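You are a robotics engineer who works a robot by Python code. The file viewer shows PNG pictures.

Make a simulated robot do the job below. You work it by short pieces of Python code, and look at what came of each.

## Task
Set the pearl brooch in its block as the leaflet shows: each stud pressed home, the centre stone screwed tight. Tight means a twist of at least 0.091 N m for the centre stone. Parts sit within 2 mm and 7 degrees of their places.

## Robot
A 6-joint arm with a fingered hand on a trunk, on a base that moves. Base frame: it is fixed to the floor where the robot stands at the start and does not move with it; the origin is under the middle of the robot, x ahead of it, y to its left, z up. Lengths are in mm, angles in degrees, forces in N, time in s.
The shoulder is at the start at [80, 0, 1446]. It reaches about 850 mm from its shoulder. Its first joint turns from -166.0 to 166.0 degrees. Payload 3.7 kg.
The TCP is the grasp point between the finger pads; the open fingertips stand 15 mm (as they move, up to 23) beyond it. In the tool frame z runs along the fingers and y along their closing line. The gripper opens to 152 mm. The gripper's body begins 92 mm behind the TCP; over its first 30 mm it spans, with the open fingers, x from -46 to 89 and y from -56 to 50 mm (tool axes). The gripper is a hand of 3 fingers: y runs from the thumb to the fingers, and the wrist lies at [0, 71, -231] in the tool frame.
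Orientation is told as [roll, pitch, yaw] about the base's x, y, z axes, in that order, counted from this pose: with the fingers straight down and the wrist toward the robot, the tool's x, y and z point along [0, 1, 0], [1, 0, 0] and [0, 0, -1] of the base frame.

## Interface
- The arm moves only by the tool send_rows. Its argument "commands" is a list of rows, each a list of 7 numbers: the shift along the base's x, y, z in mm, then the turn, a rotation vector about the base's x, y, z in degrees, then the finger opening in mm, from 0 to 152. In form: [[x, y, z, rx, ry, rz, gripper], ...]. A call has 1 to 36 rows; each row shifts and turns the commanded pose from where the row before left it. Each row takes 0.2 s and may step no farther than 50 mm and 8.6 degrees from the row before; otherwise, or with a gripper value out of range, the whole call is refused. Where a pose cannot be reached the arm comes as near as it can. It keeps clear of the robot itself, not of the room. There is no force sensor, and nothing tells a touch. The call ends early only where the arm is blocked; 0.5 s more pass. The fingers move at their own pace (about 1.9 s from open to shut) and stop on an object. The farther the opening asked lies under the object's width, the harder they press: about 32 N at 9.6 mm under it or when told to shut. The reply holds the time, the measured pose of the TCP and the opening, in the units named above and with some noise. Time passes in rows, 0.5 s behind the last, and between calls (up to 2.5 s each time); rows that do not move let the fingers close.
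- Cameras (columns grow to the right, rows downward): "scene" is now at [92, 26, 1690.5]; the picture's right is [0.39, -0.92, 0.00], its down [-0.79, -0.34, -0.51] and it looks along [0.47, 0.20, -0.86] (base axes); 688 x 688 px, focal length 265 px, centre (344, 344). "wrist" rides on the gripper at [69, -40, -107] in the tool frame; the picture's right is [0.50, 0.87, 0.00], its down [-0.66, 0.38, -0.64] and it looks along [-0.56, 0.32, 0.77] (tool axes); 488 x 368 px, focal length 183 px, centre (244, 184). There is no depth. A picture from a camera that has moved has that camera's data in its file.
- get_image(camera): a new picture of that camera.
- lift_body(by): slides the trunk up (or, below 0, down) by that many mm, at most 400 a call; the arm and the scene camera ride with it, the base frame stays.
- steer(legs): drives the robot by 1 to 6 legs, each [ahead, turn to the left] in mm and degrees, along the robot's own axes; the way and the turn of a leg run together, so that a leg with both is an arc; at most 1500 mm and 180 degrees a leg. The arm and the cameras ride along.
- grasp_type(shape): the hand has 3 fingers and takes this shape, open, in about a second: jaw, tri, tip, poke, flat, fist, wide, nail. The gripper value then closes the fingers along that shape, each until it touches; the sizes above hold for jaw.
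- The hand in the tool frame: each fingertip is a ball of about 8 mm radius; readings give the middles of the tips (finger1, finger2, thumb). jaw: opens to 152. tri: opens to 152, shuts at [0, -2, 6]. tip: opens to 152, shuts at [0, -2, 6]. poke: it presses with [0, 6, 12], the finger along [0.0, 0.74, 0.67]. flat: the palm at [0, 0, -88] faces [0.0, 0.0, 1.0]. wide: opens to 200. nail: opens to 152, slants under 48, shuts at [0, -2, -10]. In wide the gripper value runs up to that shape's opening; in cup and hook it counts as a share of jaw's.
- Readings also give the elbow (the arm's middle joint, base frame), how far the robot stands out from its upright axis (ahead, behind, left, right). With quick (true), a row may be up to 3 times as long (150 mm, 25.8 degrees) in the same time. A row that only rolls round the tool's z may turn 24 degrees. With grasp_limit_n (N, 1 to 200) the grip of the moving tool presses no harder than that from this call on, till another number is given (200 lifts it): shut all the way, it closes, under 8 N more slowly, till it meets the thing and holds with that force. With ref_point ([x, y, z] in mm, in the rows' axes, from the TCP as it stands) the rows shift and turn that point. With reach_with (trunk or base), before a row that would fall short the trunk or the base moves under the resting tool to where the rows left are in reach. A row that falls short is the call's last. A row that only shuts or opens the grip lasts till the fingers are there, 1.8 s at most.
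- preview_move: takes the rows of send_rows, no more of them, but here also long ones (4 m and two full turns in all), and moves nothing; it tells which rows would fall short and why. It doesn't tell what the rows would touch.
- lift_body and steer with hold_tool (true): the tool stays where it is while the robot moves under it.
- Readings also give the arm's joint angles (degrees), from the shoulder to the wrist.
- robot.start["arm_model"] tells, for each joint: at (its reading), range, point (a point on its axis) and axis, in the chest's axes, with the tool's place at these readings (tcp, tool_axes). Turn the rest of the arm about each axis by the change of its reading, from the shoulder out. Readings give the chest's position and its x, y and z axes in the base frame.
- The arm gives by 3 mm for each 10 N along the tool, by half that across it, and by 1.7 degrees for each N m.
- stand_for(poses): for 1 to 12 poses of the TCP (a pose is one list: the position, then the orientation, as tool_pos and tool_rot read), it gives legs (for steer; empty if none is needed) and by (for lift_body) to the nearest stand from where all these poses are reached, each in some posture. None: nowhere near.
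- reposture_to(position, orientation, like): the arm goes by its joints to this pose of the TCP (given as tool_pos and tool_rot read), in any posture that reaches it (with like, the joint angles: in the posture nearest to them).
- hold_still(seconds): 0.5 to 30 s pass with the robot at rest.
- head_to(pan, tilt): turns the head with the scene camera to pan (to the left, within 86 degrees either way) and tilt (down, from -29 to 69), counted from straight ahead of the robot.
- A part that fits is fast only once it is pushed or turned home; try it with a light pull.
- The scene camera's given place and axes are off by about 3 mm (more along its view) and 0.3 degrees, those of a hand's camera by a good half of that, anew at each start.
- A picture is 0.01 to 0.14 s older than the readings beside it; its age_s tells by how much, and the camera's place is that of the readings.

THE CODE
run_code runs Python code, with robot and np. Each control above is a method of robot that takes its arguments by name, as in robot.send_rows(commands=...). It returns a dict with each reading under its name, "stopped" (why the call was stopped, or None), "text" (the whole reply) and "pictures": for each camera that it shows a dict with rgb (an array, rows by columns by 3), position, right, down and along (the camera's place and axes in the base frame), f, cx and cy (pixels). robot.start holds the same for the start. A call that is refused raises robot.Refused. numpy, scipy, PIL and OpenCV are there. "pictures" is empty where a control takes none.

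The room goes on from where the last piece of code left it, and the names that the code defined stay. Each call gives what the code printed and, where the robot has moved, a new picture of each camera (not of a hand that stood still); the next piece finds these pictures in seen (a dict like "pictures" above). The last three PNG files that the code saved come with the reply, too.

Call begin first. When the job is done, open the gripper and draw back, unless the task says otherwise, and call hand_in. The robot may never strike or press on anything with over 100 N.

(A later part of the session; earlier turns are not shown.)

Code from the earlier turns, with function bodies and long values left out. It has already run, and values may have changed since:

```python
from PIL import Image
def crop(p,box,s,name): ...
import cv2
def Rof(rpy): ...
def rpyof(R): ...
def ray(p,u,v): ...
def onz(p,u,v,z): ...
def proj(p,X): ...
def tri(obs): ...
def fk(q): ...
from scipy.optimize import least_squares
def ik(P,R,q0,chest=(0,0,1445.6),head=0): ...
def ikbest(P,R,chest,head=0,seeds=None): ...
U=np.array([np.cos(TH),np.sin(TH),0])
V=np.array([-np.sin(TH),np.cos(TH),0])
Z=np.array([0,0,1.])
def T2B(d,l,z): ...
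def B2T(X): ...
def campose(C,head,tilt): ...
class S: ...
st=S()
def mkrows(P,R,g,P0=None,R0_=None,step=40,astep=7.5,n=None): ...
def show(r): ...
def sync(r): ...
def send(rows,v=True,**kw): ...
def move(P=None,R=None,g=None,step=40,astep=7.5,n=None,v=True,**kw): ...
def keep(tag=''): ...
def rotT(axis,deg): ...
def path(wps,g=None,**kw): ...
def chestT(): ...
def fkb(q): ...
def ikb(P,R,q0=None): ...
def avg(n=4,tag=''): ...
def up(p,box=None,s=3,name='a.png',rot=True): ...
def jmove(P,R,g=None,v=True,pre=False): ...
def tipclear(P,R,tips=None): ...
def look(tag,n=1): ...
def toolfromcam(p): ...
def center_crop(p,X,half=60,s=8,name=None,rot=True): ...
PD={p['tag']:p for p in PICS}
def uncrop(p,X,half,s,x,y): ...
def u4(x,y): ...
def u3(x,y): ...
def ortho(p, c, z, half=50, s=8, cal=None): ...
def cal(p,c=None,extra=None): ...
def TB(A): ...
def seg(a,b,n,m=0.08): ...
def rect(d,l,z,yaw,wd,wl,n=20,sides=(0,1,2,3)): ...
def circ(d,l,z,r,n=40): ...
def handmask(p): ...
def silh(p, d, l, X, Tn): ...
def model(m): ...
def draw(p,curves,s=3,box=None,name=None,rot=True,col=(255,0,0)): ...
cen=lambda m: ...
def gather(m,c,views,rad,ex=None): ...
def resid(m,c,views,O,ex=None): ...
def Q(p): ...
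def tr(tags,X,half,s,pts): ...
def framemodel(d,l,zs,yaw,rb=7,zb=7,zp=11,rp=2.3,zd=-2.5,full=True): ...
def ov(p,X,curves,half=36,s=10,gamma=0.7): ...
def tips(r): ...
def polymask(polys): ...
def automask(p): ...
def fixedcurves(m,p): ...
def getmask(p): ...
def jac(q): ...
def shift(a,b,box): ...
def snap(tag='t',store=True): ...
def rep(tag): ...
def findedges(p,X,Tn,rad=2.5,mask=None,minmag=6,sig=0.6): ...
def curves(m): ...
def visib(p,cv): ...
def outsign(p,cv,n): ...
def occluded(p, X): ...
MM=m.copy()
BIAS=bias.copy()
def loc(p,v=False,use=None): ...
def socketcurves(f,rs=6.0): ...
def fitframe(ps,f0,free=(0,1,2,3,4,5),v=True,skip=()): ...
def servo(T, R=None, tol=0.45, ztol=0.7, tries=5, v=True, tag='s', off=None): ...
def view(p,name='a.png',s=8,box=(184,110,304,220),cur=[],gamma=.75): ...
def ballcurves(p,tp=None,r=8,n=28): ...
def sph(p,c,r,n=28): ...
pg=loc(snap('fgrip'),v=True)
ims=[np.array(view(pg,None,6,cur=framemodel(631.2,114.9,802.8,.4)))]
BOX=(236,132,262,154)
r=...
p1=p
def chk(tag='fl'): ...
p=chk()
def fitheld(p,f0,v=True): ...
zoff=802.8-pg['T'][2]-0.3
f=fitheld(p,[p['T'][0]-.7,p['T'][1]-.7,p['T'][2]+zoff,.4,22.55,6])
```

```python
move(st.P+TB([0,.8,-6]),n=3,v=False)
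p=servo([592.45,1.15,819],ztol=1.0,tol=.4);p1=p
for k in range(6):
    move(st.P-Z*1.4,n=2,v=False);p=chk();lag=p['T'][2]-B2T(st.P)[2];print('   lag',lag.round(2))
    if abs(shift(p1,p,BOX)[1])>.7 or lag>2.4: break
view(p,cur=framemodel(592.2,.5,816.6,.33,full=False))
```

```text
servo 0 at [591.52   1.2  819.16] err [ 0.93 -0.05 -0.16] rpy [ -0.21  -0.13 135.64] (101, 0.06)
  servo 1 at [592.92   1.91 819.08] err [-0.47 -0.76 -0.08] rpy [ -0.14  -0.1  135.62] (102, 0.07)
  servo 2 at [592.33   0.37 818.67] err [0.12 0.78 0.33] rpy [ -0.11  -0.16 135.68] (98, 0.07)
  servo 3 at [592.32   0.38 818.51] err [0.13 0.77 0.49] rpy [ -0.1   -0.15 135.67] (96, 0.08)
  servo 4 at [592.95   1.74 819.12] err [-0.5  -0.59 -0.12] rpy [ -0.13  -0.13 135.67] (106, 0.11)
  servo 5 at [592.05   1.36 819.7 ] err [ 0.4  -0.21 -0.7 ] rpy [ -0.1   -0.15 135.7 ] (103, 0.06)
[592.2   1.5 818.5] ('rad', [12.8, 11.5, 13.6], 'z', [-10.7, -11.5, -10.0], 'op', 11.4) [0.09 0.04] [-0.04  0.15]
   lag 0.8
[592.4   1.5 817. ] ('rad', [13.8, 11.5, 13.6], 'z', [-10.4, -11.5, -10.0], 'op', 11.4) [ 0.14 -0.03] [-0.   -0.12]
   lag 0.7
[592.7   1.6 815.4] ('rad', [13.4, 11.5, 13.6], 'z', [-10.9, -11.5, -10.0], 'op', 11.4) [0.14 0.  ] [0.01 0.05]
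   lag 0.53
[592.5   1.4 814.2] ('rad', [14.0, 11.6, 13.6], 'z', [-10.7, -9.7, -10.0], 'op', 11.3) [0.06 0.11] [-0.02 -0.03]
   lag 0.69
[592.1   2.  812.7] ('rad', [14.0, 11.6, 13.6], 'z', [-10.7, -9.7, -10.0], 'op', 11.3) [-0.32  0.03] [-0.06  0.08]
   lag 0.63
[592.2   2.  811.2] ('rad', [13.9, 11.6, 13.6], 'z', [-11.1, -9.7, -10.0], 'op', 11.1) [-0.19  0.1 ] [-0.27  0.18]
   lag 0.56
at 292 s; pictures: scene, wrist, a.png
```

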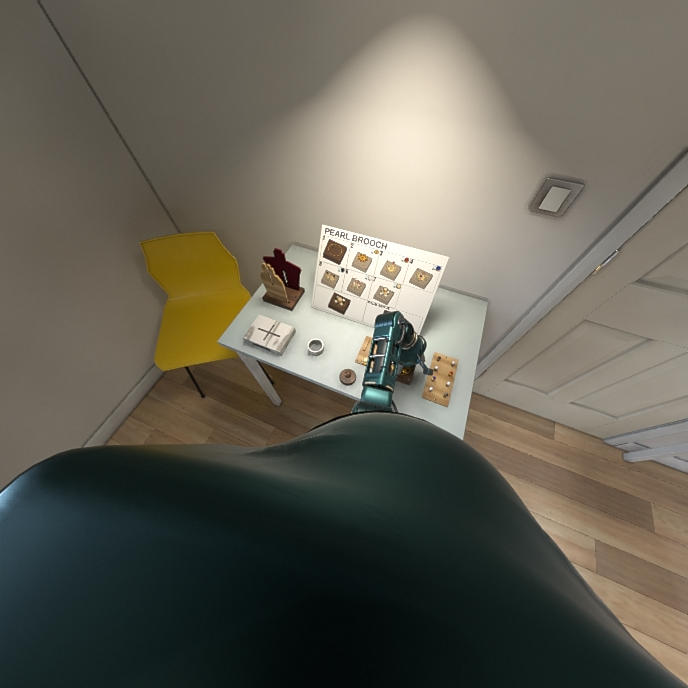

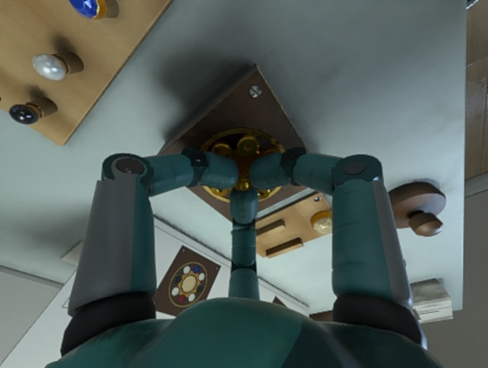

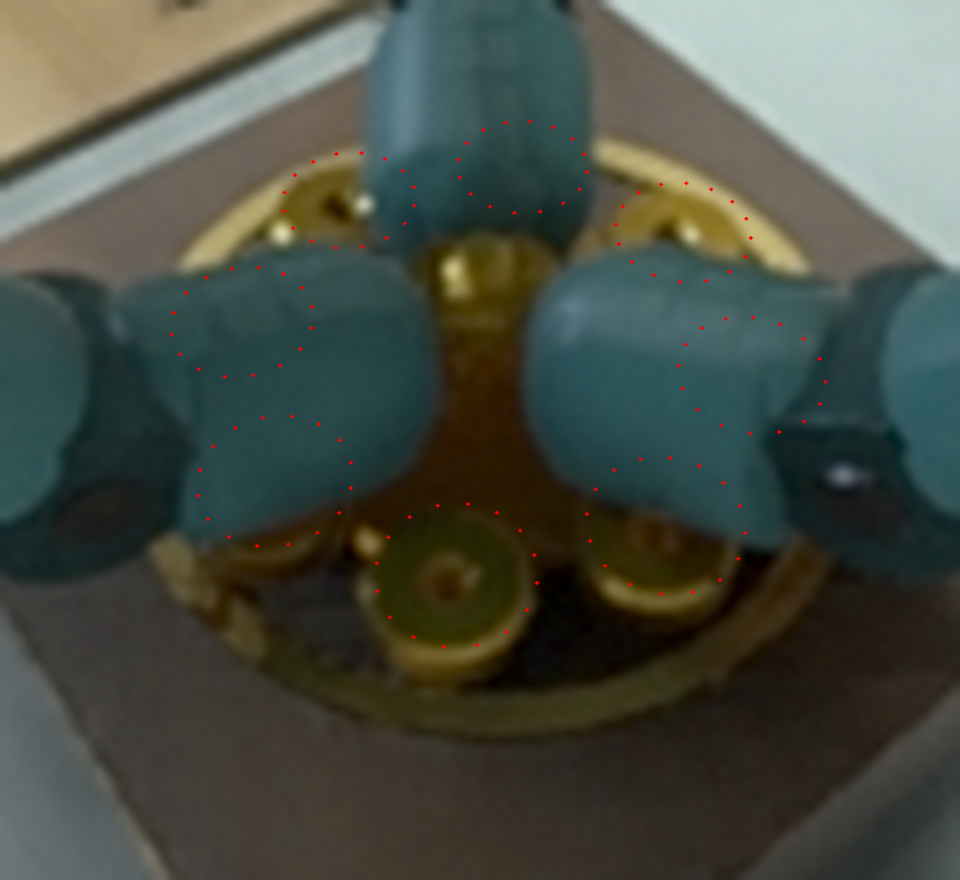

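```python
for k in range(4):
    move(st.P-Z*1.3,n=2,v=False);p=chk();lag=p['T'][2]-B2T(st.P)[2];print('   lag',lag.round(2))
    if abs(shift(p1,p,BOX)[1])>1 or lag>2.8: break
view(p,cur=framemodel(592.2,.5,815.4,.33,full=False))
```

```text
[592.2   2.  810.5] ('rad', [13.9, 12.1, 13.6], 'z', [-11.1, -11.4, -10.0], 'op', 11.4) [-0.15 -0.04] [-0.83  0.35]
   lag 1.16
[592.5   1.4 810.1] ('rad', [13.0, 12.1, 14.4], 'z', [-11.4, -11.4, -10.4], 'op', 11.4) [-0.38  0.28] [-0.87  0.49]
   lag 2.0
[592.5   1.4 810. ] ('rad', [13.0, 12.1, 14.4], 'z', [-11.4, -11.4, -10.4], 'op', 10.9) [-0.38  0.4 ] [-0.87  0.65]
   lag 3.22
at 294 s; pictures: scene, wrist, a.png
```

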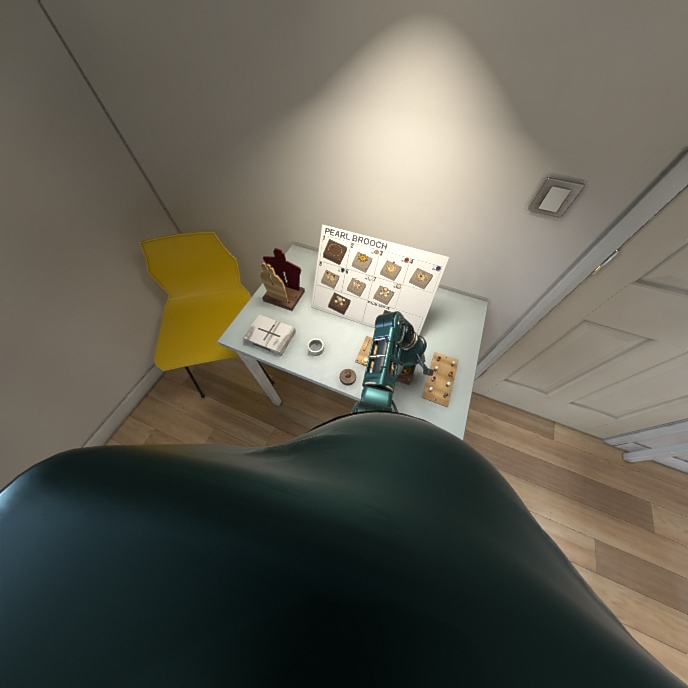

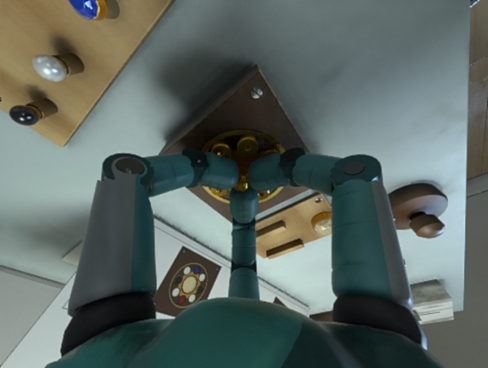

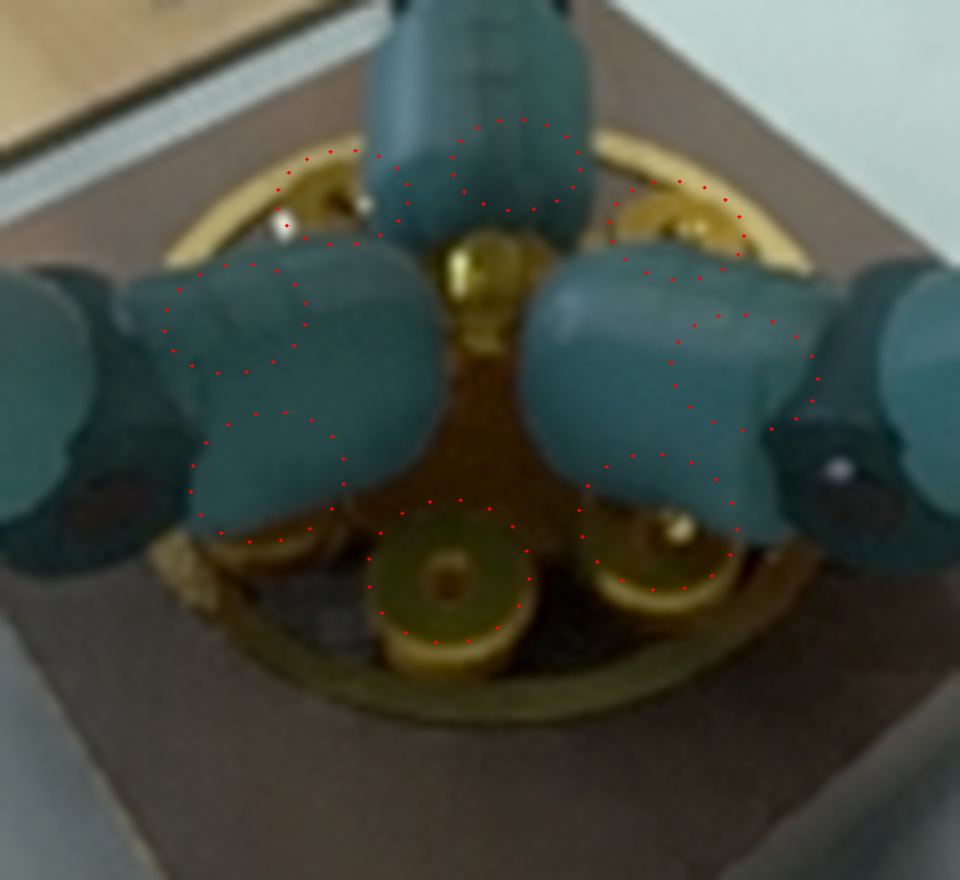

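```python
move(st.P-Z*3,n=3,v=False);p=chk()
move(st.P+Z*5,n=3,v=False);p=chk()
send([[0,0,0,0,0,0,24]],v=False);p=chk()
move(st.P+Z*35,n=5,v=False)
send([[0,0,0,0,0,0,110]],v=False,grasp_limit_n=200)
r=robot.grasp_type(shape='jaw');st.g=152;st.last=r
send([[0,0,0,0,0,0,125]],v=False)
USE=[0,1,2,4,5]
ps=[]
for yaw,z in ((135.5,845),(180,845),(100,845)):
    move(T2B(592,0,z),Rof([0,0,yaw]),v=False);ps.append(loc(look('fb',3),v=True))
FR=fitframe(ps,[592.2,.5,814.8,.4,22.55,6])
Image.fromarray(np.hstack([ov(p,FR[:3],framemodel(*FR[:4]),50,5) for p in ps])).save('a.png')
Image.fromarray(np.hstack([ortho(Q(p),FR[:2],FR[2],36,7) for p in ps])).save('b.png')
Image.fromarray(np.hstack([ov(p,[631.4,115.3,795],[rect(631.4,115.3-21.7,797.5,.3,51,8),rect(631.4,115.3+21.7,797.5,.3,51,8)],36,7) for p in ps])).save('c.png')
```

```text
[592.6   1.4 809.5] ('rad', [13.0, 12.1, 14.4], 'z', [-11.4, -11.4, -10.4], 'op', 11.5) [-0.44  0.74] [-0.85  1.02]
[592.6   1.4 810.2] ('rad', [12.3, 11.7, 14.2], 'z', [-10.5, -9.9, -9.1], 'op', 10.0) [-0.3   0.14] [-0.85  0.39]
[592.6   1.2 811.1] ('rad', [22.5, 22.3, 22.9], 'z', [-9.6, -9.8, -10.1], 'op', 28.3) [-0.38 -0.22] [-0.75 -0.53]
fb T [590.9   -1.74 846.03] rpy [ -0.14  -0.15 135.7 ] vs cmd [-1.1  -1.74  1.03] rd-T [ 0.8  0.1 -0.3] (169, 0.05)
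fb T [590.45  -1.46 846.78] rpy [  -0.17    0.21 -179.93] vs cmd [-1.55 -1.46  1.78] rd-T [ 1.   0.2 -0.6] (203, 0.06)
fb T [589.99  -1.87 846.12] rpy [ -0.24  -0.39 100.33] vs cmd [-2.01 -1.87  1.12] rd-T [ 0.4 -0.5 -0.4] (174, 0.05)
frame [592.02   0.16 815.06  -0.09  22.68   6.09] 356 0.25
at 312 s; pictures: scene, wrist, a.png, b.png, c.png
```

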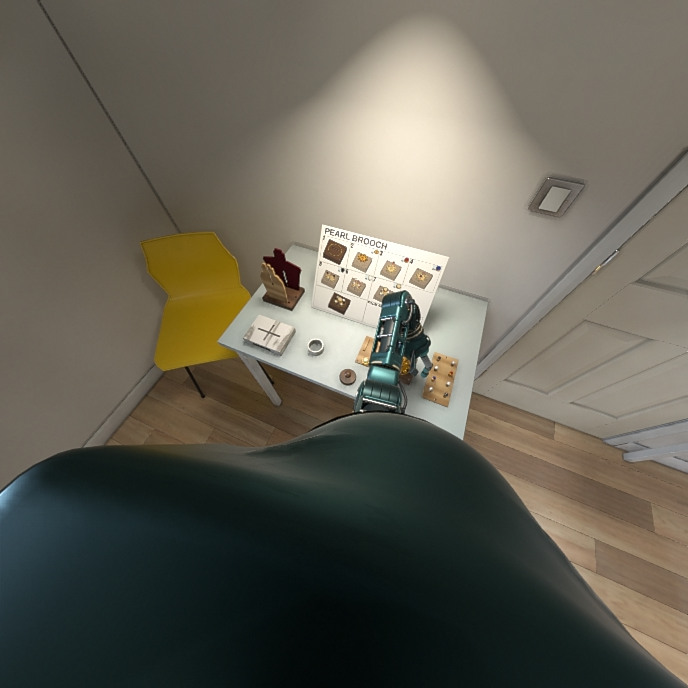

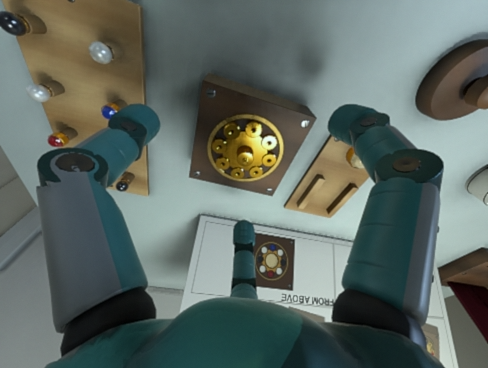

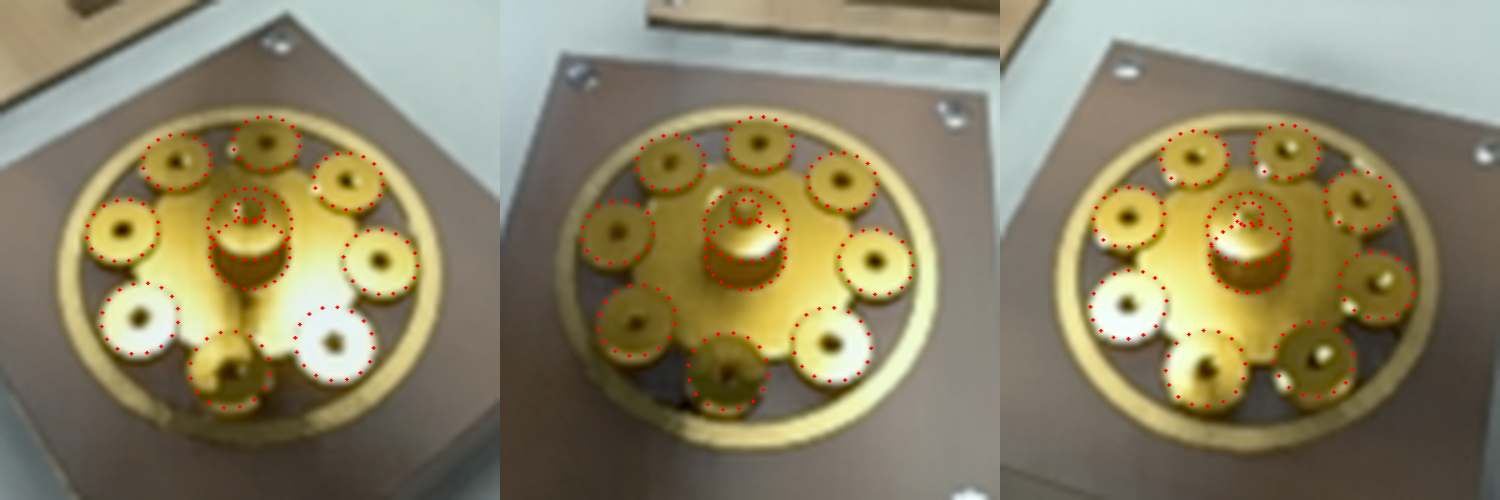

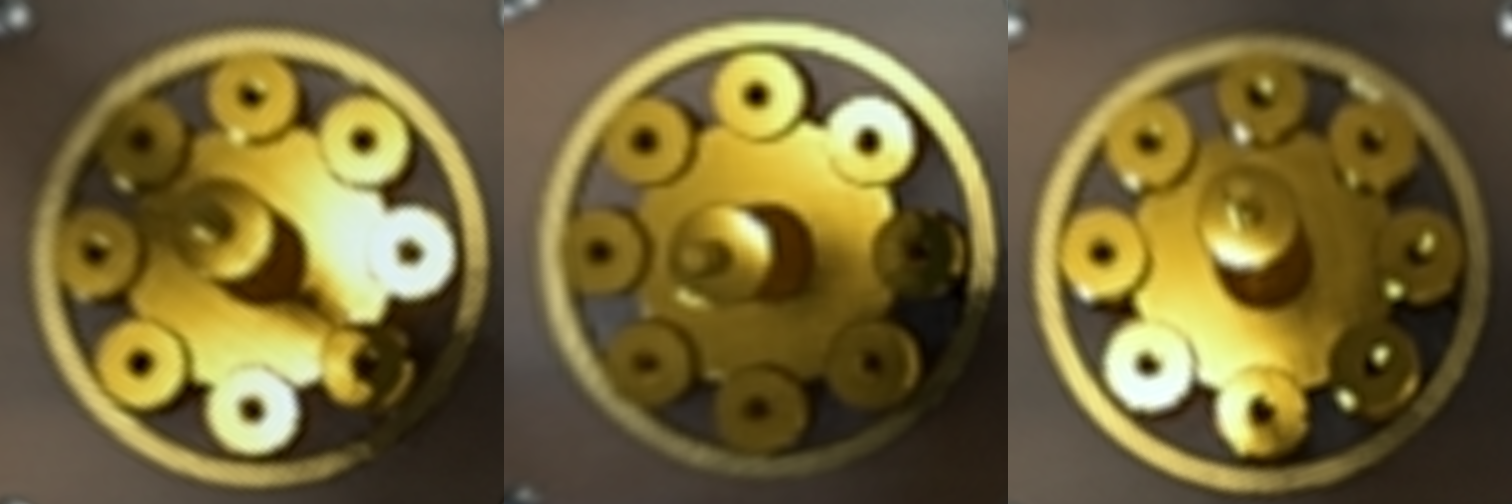

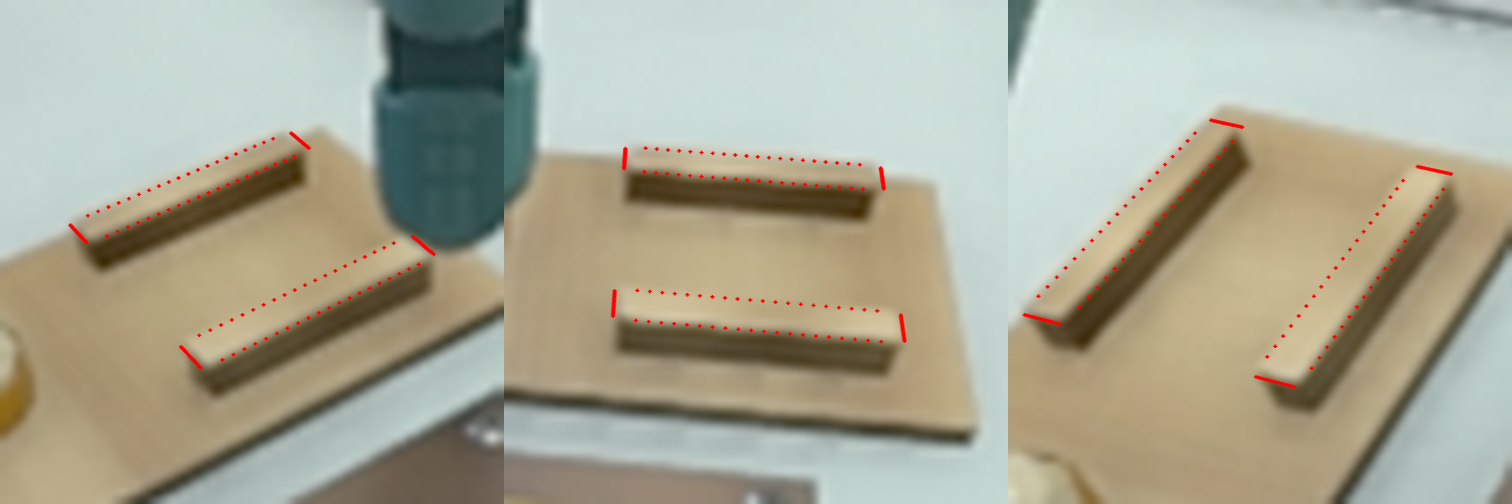

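```python
FB=ps
move(T2B(600,-60,860),Rof([0,0,120]),v=False)
send([[0,0,0,0,0,0,110]],v=False)
RK=[]
for (d,l,z,yaw,tv,tu) in [(612,-135,845,110,0,0),(612,-135,845,165,0,0),(612,-190,832,160,0,0),(560,-140,835,90,0,0),(560,-135,850,85,-18,0),(612,-190,850,165,0,20)]:
    P=T2B(d,l,z);R=rotT(V,tv)@rotT(U,tu)@Rof([0,0,yaw]);q,e=ikb(P,R);tc=tipclear(P,R)
    if e>.1 or tc[0].min()<30 or tc[1].min()<824: print('skip',q.round(),e,tc);continue
    move(P,R,v=False);RK.append(loc(look('rk',3),v=True))
move(T2B(612,-135,860),Rof([0,0,135]),v=False)
SP=dict(blackFL=[671.9,-110.6,807],pearlFR=[672.1,-158.4,807],pearlL2=[632.3,-110.7,807],pearlR3=[592.4,-158.6,807],pearlL4=[552.4,-110.8,807],blackNR=[552.8,-158.8,807])
def fitsph(ps,c0,r0=5.5,fr=True,v='',minmag=3,usemask=True):
    x=np.r_[c0,r0].astype(float)
    for rad in (2.5,1.5,1):
        O=[]
        for p in ps:
            q=Q(p);X,T=sph(p,x[:3],x[3],40);E,n,ok=findedges(q,X,T,rad,getmask(p) if usemask else None,minmag=minmag)
            ok&=(X[:,2]-x[2])>-.45*x[3]*np.abs(X[:,2]-x[2]).max()/x[3]
            O.append((q,E[ok]))
        def g(y):
            r=y[3] if fr else r0;o=[]
            for q,E in O:
                if not len(E): continue
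                D=q['along']+np.outer((E[:,0]-244)/q['f'],q['right'])+np.outer((E[:,1]-184)/q['f'],q['down']);D/=np.linalg.norm(D,axis=1)[:,None]
                o.append(np.linalg.norm(np.cross(TB(y[:3])-q['position'],D),axis=1)-r)
            return np.r_[np.concatenate(o),(y[3]-r0)*.01]
        s=least_squares(g,x,loss='cauchy',f_scale=.2);x=s.x
    if v: print(v,x.round(2),len(s.fun),np.median(np.abs(s.fun)).round(2))
    return x
for k in SP: SP[k]=fitsph(RK,SP[k],v=k)[:3]
rows_=[]
for c_ in ([632.3,-158.5,803],[592.5,-110.7,803],[592.4,-158.6,803]):
    rows_.append(np.hstack([ov(p,c_,[],18,10) for p in RK[-4:]]))
Image.fromarray(np.vstack(rows_)).save('a.png')
```

```text
rk T [ 610.85 -138.78  846.09] rpy [ -0.02  -0.06 109.94] vs cmd [-1.15 -3.78  1.09] rd-T [-0.6  0.7 -0.7] (126, 0.15)
rk T [ 610.21 -137.21  845.73] rpy [ -0.14  -0.08 165.18] vs cmd [-1.79 -2.21  0.73] rd-T [ 0.  -0.5  0.5] (145, 0.12)
rk T [ 609.5  -191.61  833.86] rpy [ -0.12  -0.15 160.14] vs cmd [-2.5  -1.61  1.86] rd-T [-0.2  0.  -0.1] (170, 0.13)
rk T [ 559.05 -142.    835.23] rpy [-0.38 -0.18 90.09] vs cmd [-0.95 -2.    0.23] rd-T [ 0.3 -0.4 -0.4] (79, 0.17)
rk T [ 559.8  -137.36  851.57] rpy [-16.14  -8.57  86.33] vs cmd [-0.2  -2.36  1.57] rd-T [ 0.2 -1.5  0.5] (116, 0.13)
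rk T [ 611.37 -192.18  850.65] rpy [-16.09 -12.27 166.66] vs cmd [-0.63 -2.18  0.65] rd-T [ 1.2 -0.4 -0.5] (171, 0.15)
blackFL [ 672.55 -109.87  806.81    5.22] 141 0.18
pearlFR [ 673.03 -158.15  806.52    5.54] 99 0.2
pearlL2 [ 632.7  -110.65  806.58    5.48] 127 0.27
pearlR3 [ 592.31 -159.11  808.16    4.93] 116 0.14
pearlL4 [ 552.61 -110.68  806.31    5.73] 115 0.18
blackNR [ 552.89 -158.66  806.53    5.33] 146 0.13
at 335 s; pictures: scene, wrist, a.png
```

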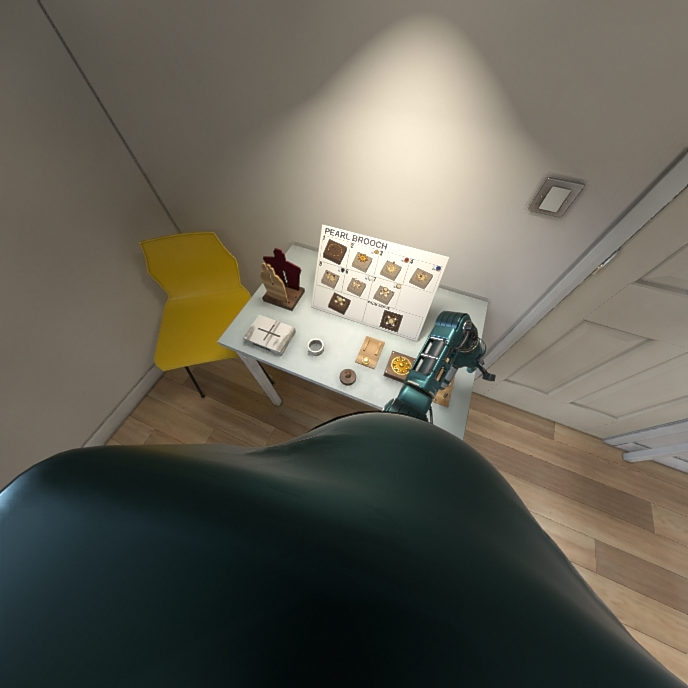

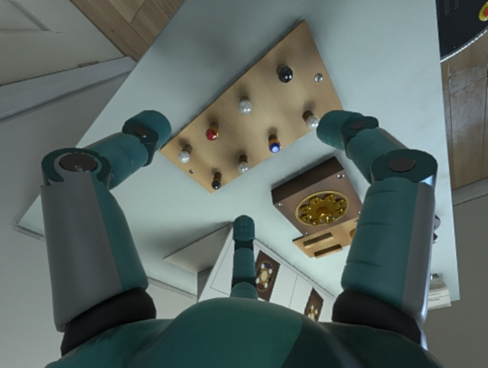

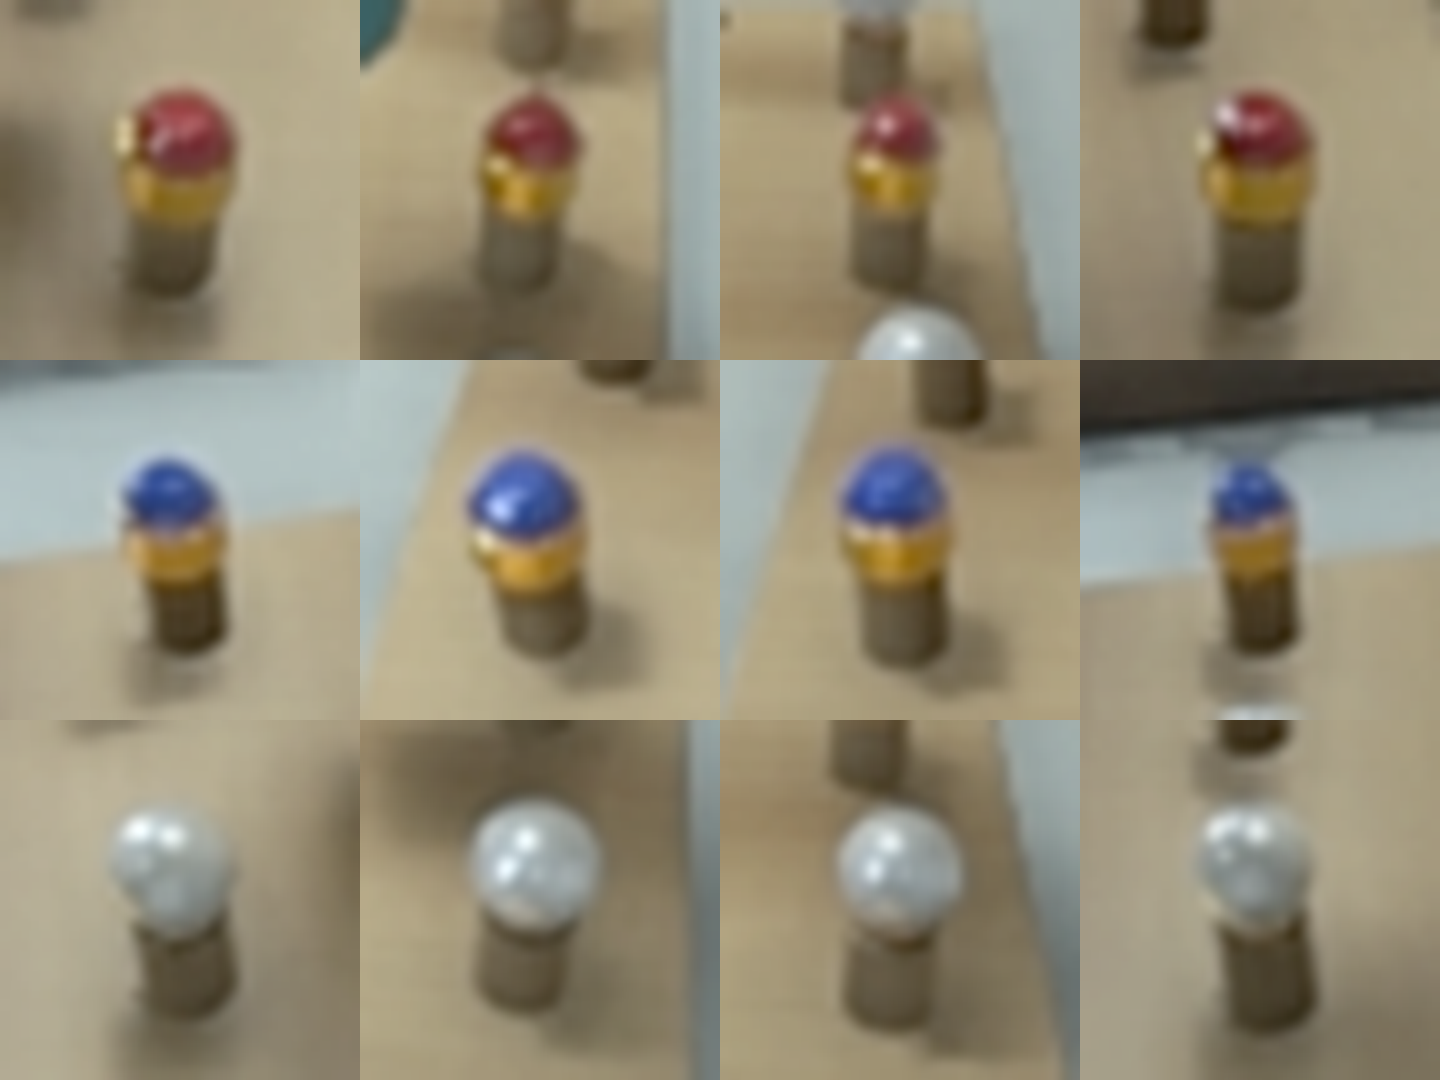

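```python
def rackpos(i,j):
    a=np.radians(MM[18]);x=(-60,-20,20,60)[i];y=(24,-24)[j]
    return np.array([MM[7]+np.cos(a)*x-np.sin(a)*y,MM[8]+np.sin(a)*x+np.cos(a)*y])
print([rackpos(i,j).round(1) for i in range(4) for j in range(2)])
def half(p,cv,near=True):
    X,T=cv;c=X.mean(0);f=silh(Q(p),c[0],c[1],X,T);return X[~f] if near else X[f]
rows_=[]
for ij,kind in (((2,1),'gem'),((1,0),'gem'),((3,0),'b'),((0,1),'b')):
    c=rackpos(*ij);im=[]
    for p in (RK[2],RK[4],RK[5],PD['rk2']):
        cs=[half(p,circ(*c,787.65,4.5,16))]
        if kind=='gem': cs+=[half(p,circ(*c,799.7,5.5,16)),half(p,circ(*c,805.7,5.5,16)),circ(*c,811.2,2.8,10)]
        else: cs+=[sph(p,[*c,806.6],5.5,20),half(p,circ(*c,799.7,4.5,16))]
        im.append(ov(p,[*c,802],cs,17,10))
    rows_.append(np.hstack(im))
Image.fromarray(np.vstack(rows_)).save('a.png')
```

```text
[array([ 552.8, -110.9]), array([ 553.1, -158.9]), array([ 592.8, -110.7]), array([ 593. , -158.7]), array([ 632.8, -110.5]), array([ 633. , -158.5]), array([ 672.8, -110.3]), array([ 673. , -158.3])]
at 335 s; pictures: a.png
```

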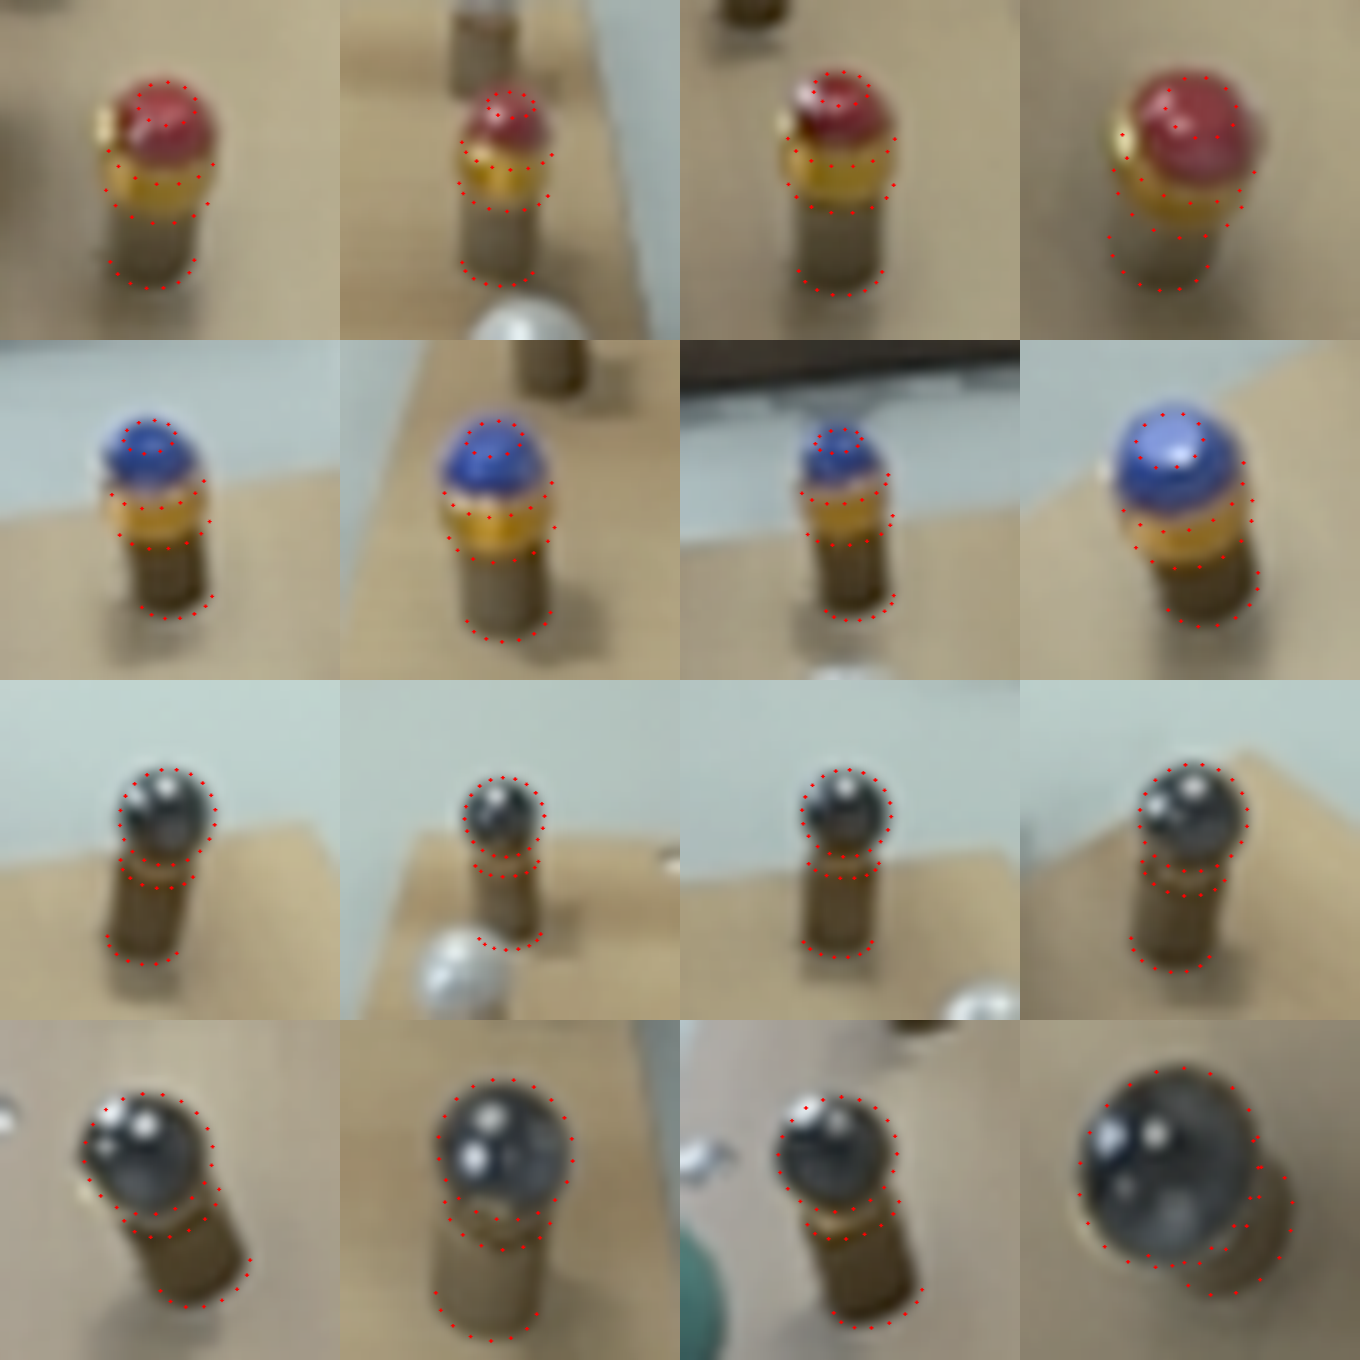

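```python
def dirT(phi): return U*np.cos(np.radians(phi))+V*np.sin(np.radians(phi))
def Rlean(psi,phi=0,al=0): return rotT(np.cross(Z,dirT(phi)),al)@Rof([0,0,psi+23])
def sock(phi): a=np.radians(phi+FR[3]);return np.array([FR[0]+22.55*np.cos(a),FR[1]+22.55*np.sin(a)])
ch=np.array(st.last['chest position'])
def reach(T,R,dz=0,dxy=(0,0)):
    q,e=ikbest(TB(T),R,ch+Z*dz+TB([*dxy,0]),23,seeds=[[0,20,0,70,-40,-70,-80],[0,20,0,70,40,-70,80],[0,20,0,70,-30,-40,-150],[0,20,0,70,30,-40,150]]);return q.round(),round(e,1)
for n,phi,psis,al,rp,z in [('red',0,(60,66,172,300),0,(2,1),812),('blue',180,(120,),0,(1,0),812),('blackL',90,(150,),0,(3,0),828),('blackR',270,(90,),0,(0,1),828),('p45',45,(165,285),25,(1,1),828),('p135',135,(135,),25,(1,1),828),('p225',225,(105,225),25,(1,1),828),('p315',315,(75,195),25,(1,1),828)]:
    for psi in psis:
        R=Rlean(psi,phi,al)
        for dz in (0,80):
            print(n,psi,dz,'place',*reach([*sock(phi),z],R,dz),'above',*reach([*sock(phi),z+25],R,dz),'pick',*reach([*rackpos(*rp),z-15],R,dz))
```

```text
red 60 0 place [  -7.   41.    0.   38.  -32. -104.  -54.] 0.0 above [  -7.   39.    0.   48.  -33. -110.  -58.] 0.0 pick [ 11.  52.   0.  13. -38. -81. -59.] 11.7
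red 60 80 place [ -7.  45.   0.  13. -31. -83. -43.] 26.6 above [ -7.  48.   0.  13. -31. -87. -44.] 14.1 pick [ 11.  45.   0.  13. -39. -72. -54.] 50.3
red 66 0 place [  -8.   39.    0.   42.  -34. -103.  -60.] 0.0 above [  -8.   38.    0.   51.  -35. -109.  -64.] 0.0 pick [ 10.  52.   0.  13. -40. -79. -63.] 6.9
red 66 80 place [ -7.  45.   0.  13. -34. -81. -46.] 22.8 above [ -7.  47.   0.  13. -33. -84. -48.] 10.2 pick [ 11.  45.   0.  13. -41. -70. -58.] 45.9
red 172 0 place [  -1.   16.    0.   82.   -7.  -59. -169.] 0.0 above [  -1.   17.    0.   87.   -7.  -64. -170.] 0.0 pick [ 20.  25.   0.  65.  10. -51. 165.] 0.0
red 172 80 place [  -1.   19.    0.   60.  -10.  -40. -165.] 0.0 above [  -1.   17.    0.   68.   -8.  -46. -167.] 0.0 pick [ 20.  33.   0.  31.  17. -26. 155.] 0.0
red 300 0 place [   7.   41.    0.   38.   32. -104.   54.] 0.0 above [   7.   39.    0.   48.   33. -110.   58.] 0.0 pick [ 23.  53.   0.  13.  23. -96.  33.] 35.8
red 300 80 place [  7.  45.   0.  13.  31. -83.  43.] 26.5 above [  7.  48.   0.  13.  31. -87.  44.] 14.1 pick [ 23.  47.   0.  13.  23. -86.  30.] 72.2
blue 120 0 place [  -9.   15.    0.   83.  -37.  -84. -112.] 0.0 above [  -9.   16.    0.   88.  -37.  -88. -115.] 0.0 pick [   7.   19.    0.   74.  -33.  -70. -122.] 0.0
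blue 120 80 place [  -9.   18.    0.   62.  -40.  -69. -100.] 0.0 above [  -9.   16.    0.   70.  -39.  -74. -104.] 0.0 pick [   7.   24.    0.   48.  -40.  -53. -108.] 0.0
blackL 150 0 place [  -9.   15.    0.   87.  -25.  -71. -140.] 0.0 above [  -9.   15.    0.   92.  -25.  -76. -142.] 0.0 pick [   9.   31.    0.   58.  -17.  -52. -153.] 0.0
blackL 150 80 place [  -9.   16.    0.   68.  -29.  -55. -130.] 0.0 above [  -9.   15.    0.   75.  -28.  -60. -134.] 0.0 pick [   9.   44.    0.   13.  -36.  -23. -130.] 3.6
blackR 90 0 place [ -6.  26.   0.  70. -40. -99. -89.] 0.0 above [  -6.   26.    0.   76.  -41. -103.  -93.] 0.0 pick [  12.   20.    0.   77.  -39.  -87. -104.] 0.0
blackR 90 80 place [ -6.  30.   0.  46. -40. -83. -76.] 0.0 above [ -6.  27.   0.  55. -40. -88. -81.] 0.0 pick [ 12.  23.   0.  54. -41. -72. -91.] 0.0
p45 165 0 place [ -13.   32.    0.   58.  -31.  -74. -155.] 0.0 above [ -13.   31.    0.   64.  -30.  -79. -158.] 0.0 pick [   8.   29.    0.   59.  -26.  -63. -172.] 13.2
p45 165 80 place [ -13.   45.    0.   13.  -41.  -48. -134.] 2.2 above [ -13.   36.    0.   37.  -34.  -61. -146.] 0.0 pick [   9.   37.    0.   27.  -33.  -41. -161.] 0.0
p45 285 0 place [ -2.  55.   0.  13.  23. -92.  80.] 15.4 above [ -2.  57.   0.  13.  23. -95.  82.] 6.1 pick [ 16.  54.   0.  13.  14. -95.  63.] 26.0
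p45 285 80 place [ -2.  48.   0.  13.  23. -83.  76.] 49.4 above [ -2.  50.   0.  13.  23. -86.  78.] 38.1 pick [ 16.  47.   0.  13.  14. -86.  60.] 61.1
p135 135 0 place [ -23.    7.    0.   88.  -62.  -72. -104.] 0.0 above [ -23.    7.    0.   93.  -61.  -75. -109.] 0.0 pick [   8.    6.    0.   85.  -52.  -45. -120.] 0.0
p135 135 80 place [-23.  10.   0.  65. -69. -64. -85.] 0.0 above [-23.   8.   0.  73. -66. -66. -92.] 0.0 pick [  8.  10.   0.  62. -72. -35. -93.] 0.0
p225 105 0 place [   3.    7.    0.   97.  -21.  -77. -101.] 0.0 above [   3.    7.    0.  102.  -21.  -82. -103.] 0.0 pick [  25.   15.    0.   82.  -10.  -65. -120.] 0.0
p225 105 80 place [  3.   7.   0.  79. -23. -61. -94.] 0.0 above [  3.   6.   0.  85. -22. -66. -96.] 0.0 pick [  25.   18.    0.   60.  -13.  -46. -116.] 0.0
p225 225 0 place [ 23.   6.   0.  88.  62. -72. 104.] 0.0 above [ 23.   6.   0.  93.  60. -74. 109.] 0.0 pick [ 40.  24.   0.  58.  66. -82.  85.] 0.0
p225 225 80 place [ 23.  10.   0.  65.  69. -64.  85.] 0.0 above [ 23.   8.   0.  73.  66. -66.  92.] 0.0 pick [ 39.  38.   0.  13.  73. -70.  55.] 8.3
p315 75 0 place [  2.  55.   0.  13. -23. -92. -80.] 15.3 above [  2.  57.   0.  13. -23. -95. -82.] 6.1 pick [ 17.  54.   0.  13. -29. -84. -92.] 27.2
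p315 75 80 place [  2.  48.   0.  13. -23. -83. -76.] 49.4 above [  2.  50.   0.  13. -23. -86. -78.] 38.0 pick [ 17.  48.   0.  13. -29. -75. -87.] 62.2
p315 195 0 place [ 13.  32.   0.  58.  30. -74. 156.] 0.0 above [ 13.  31.   0.  64.  30. -79. 159.] 0.0 pick [ 29.  46.   0.  28.  36. -70. 132.] 0.0
p315 195 80 place [ 13.  45.   0.  13.  41. -48. 135.] 2.1 above [ 13.  36.   0.  37.  34. -61. 146.] 0.0 pick [ 29.  45.   0.  13.  41. -54. 121.] 33.6
at 335 s; pictures: none, as the robot has not moved
```

```python
def shape(sh,g):
    r=robot.grasp_type(shape=sh);st.g=152;st.last=r
    send([[0,0,0,0,0,0,g]],v=False,grasp_limit_n=200);st.last=robot.hold_still(seconds=1.5)
def gemcurves(p,c,zb): return [half(p,circ(*c,zb,5.5,20)),circ(*c,zb+7,5.5,20),circ(*c,zb+11.5,2.8,10)]
c=rackpos(2,1)
move(T2B(615,-150,860),Rlean(90),v=False)
shape('nail',21)
move(T2B(c[0]+1,c[1]+1.5,825),v=False)
move(T2B(c[0]+1,c[1]+1.5,808),v=False,step=6)
p=servo([*c,808],ztol=1.2)
view(p,cur=gemcurves(p,c,799.8),box=(194,120,294,220),s=9)
```

```text
servo 0 at [ 632.43 -158.85  808.49] err [ 0.62  0.39 -0.49] rpy [ -0.2   -0.06 113.11] (121, 0.25)
  servo 1 at [ 632.05 -159.47  808.53] err [ 1.    1.01 -0.53] rpy [ -0.31   0.07 113.08] (124, 0.17)
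  servo 2 at [ 633.36 -158.23  807.9 ] err [-0.31 -0.23  0.1 ] rpy [ -0.21   0.09 113.31] (119, 0.17)
at 345 s; pictures: scene, wrist, a.png
```

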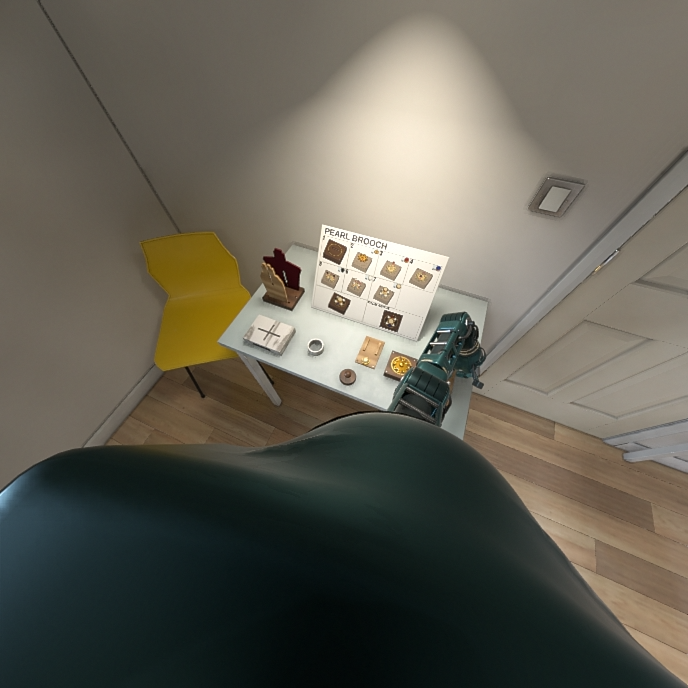

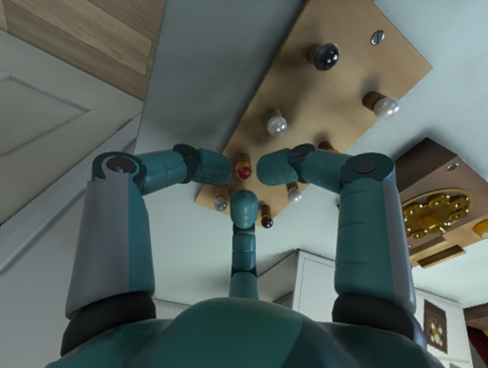

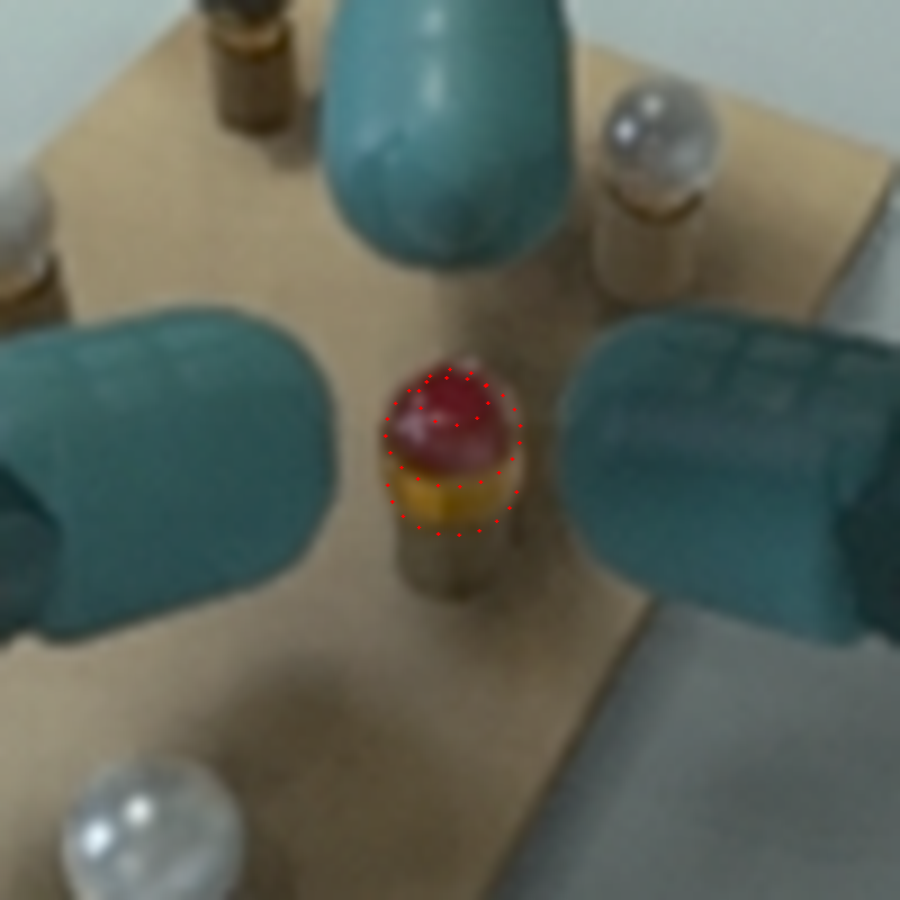

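```python
def diag(p,name='a.png',use=None):
    q=Q(p);cvs=curves(MM);im=np.array(draw(q,[],3,rot=False))
    for k in (use or USE):
        cv=cvs[k];E,n,ok=findedges(q,*cv[0],1.5,getmask(p));ok&=visib(q,cv)
        if k in(4,5): ok&=~occluded(q,cv[0][0])
        n=n*outsign(q,cv,n)[:,None];uv=proj(q,TB(cv[0][0]));r=((uv-E)*n).sum(1)+BIAS[k]
        for a,b,c_ in zip(uv[ok],n[ok],r[ok]):
            cv2.line(im,tuple((a*3).astype(int).tolist()),tuple((a*3-b*c_*40).astype(int).tolist()),(255,0,0),1);cv2.circle(im,tuple((a*3).astype(int).tolist()),1,(255,255,0),-1)
    Image.fromarray(im).rotate(180).save(name)
diag(p);print(p['ex'])
```

```text
[ 0.44758562 -0.92279857 -0.24807333  0.02075891 -0.01404468 -0.12491135]
at 345 s; pictures: a.png
```

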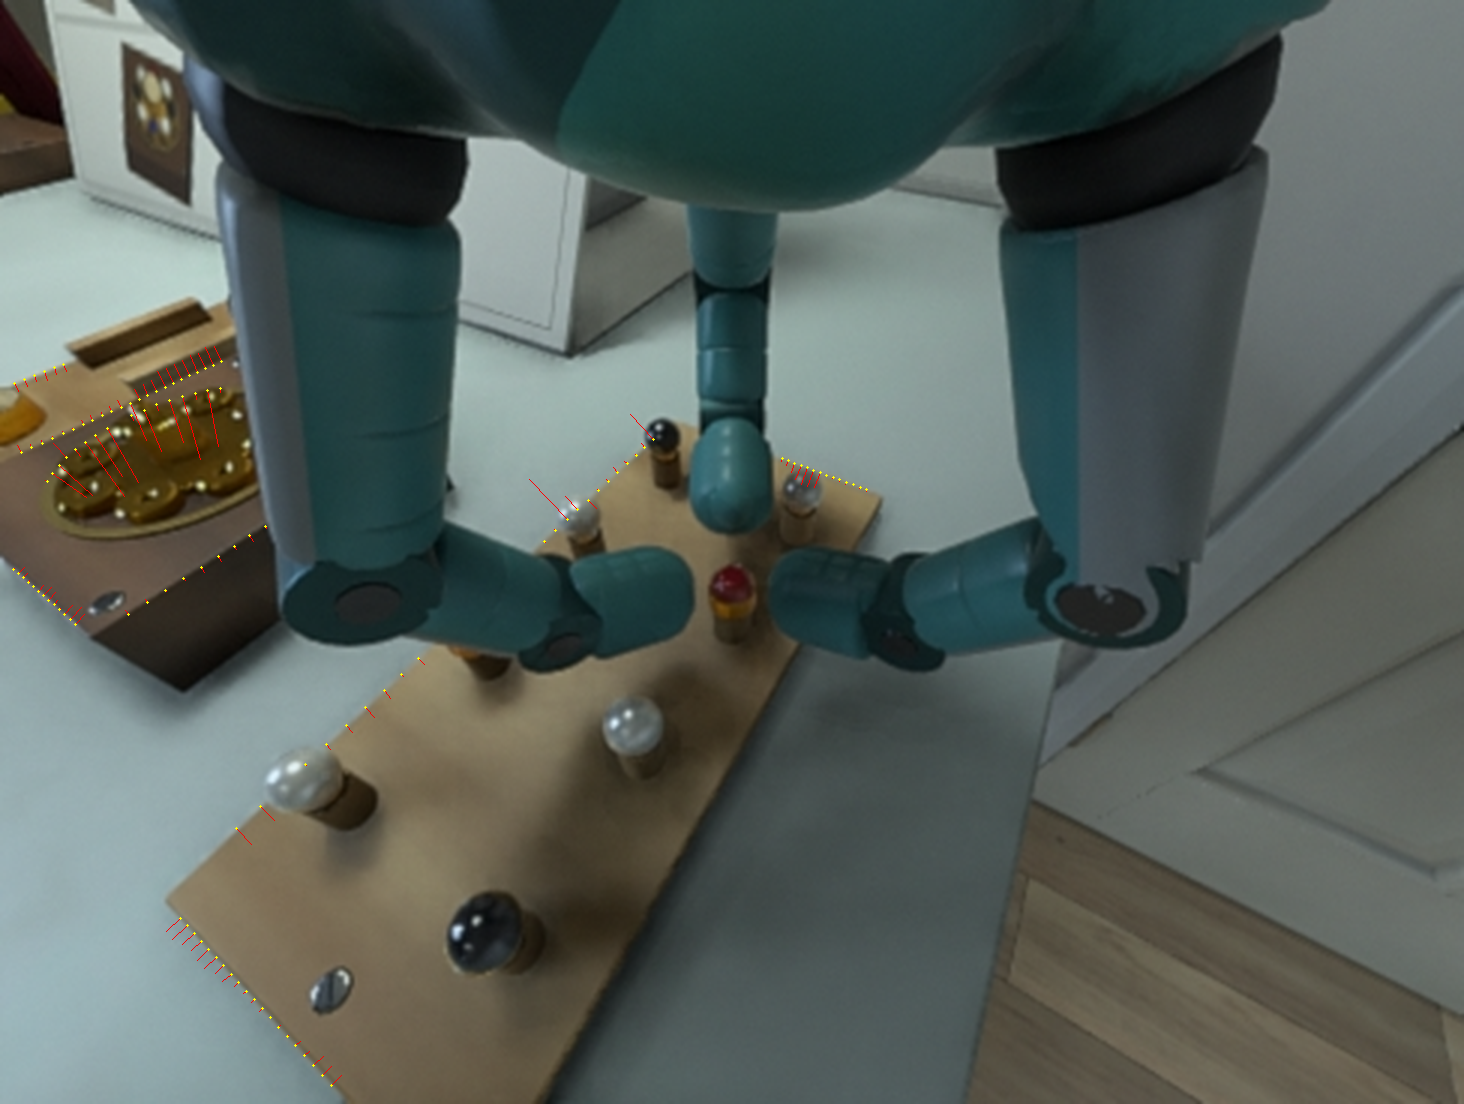

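```python
move(st.P-Z*12.3,n=4,v=False)
p=servo([*c,795.6],tol=.5,ztol=.5);pre=p
ims=[np.array(view(p,None,cur=gemcurves(p,c,799.8),box=(214,145,274,215),s=10))]
r=send([[0,0,0,0,0,0,0]],grasp_limit_n=6,v=False);st.last=robot.hold_still(seconds=1.5);print(tips(st.last))
pg=loc(snap('grip'),v=True);ims.append(np.array(view(pg,None,cur=gemcurves(pg,c,799.8),box=(214,145,274,215),s=10)))
Image.fromarray(np.hstack(ims)).save('a.png')
```

```text
servo 0 at [ 633.56 -157.88  795.46] err [-0.51 -0.58  0.14] rpy [ -0.26   0.12 113.01] (88, 0.12)
  servo 1 at [ 632.8  -158.38  795.43] err [ 0.25 -0.08  0.17] rpy [ -0.16   0.08 113.02] (92, 0.12)
('rad', [12.1, 12.0, 12.3], 'z', [-10.2, -10.0, -11.9], 'op', 8.9)
grip T [ 632.88 -158.56  795.88] rpy [ -0.18   0.08 113.  ] vs cmd [-2.08 -2.23  0.95] rd-T [0.8 0.1 0.6] (89, 0.16)
at 349 s; pictures: scene, wrist, a.png
```

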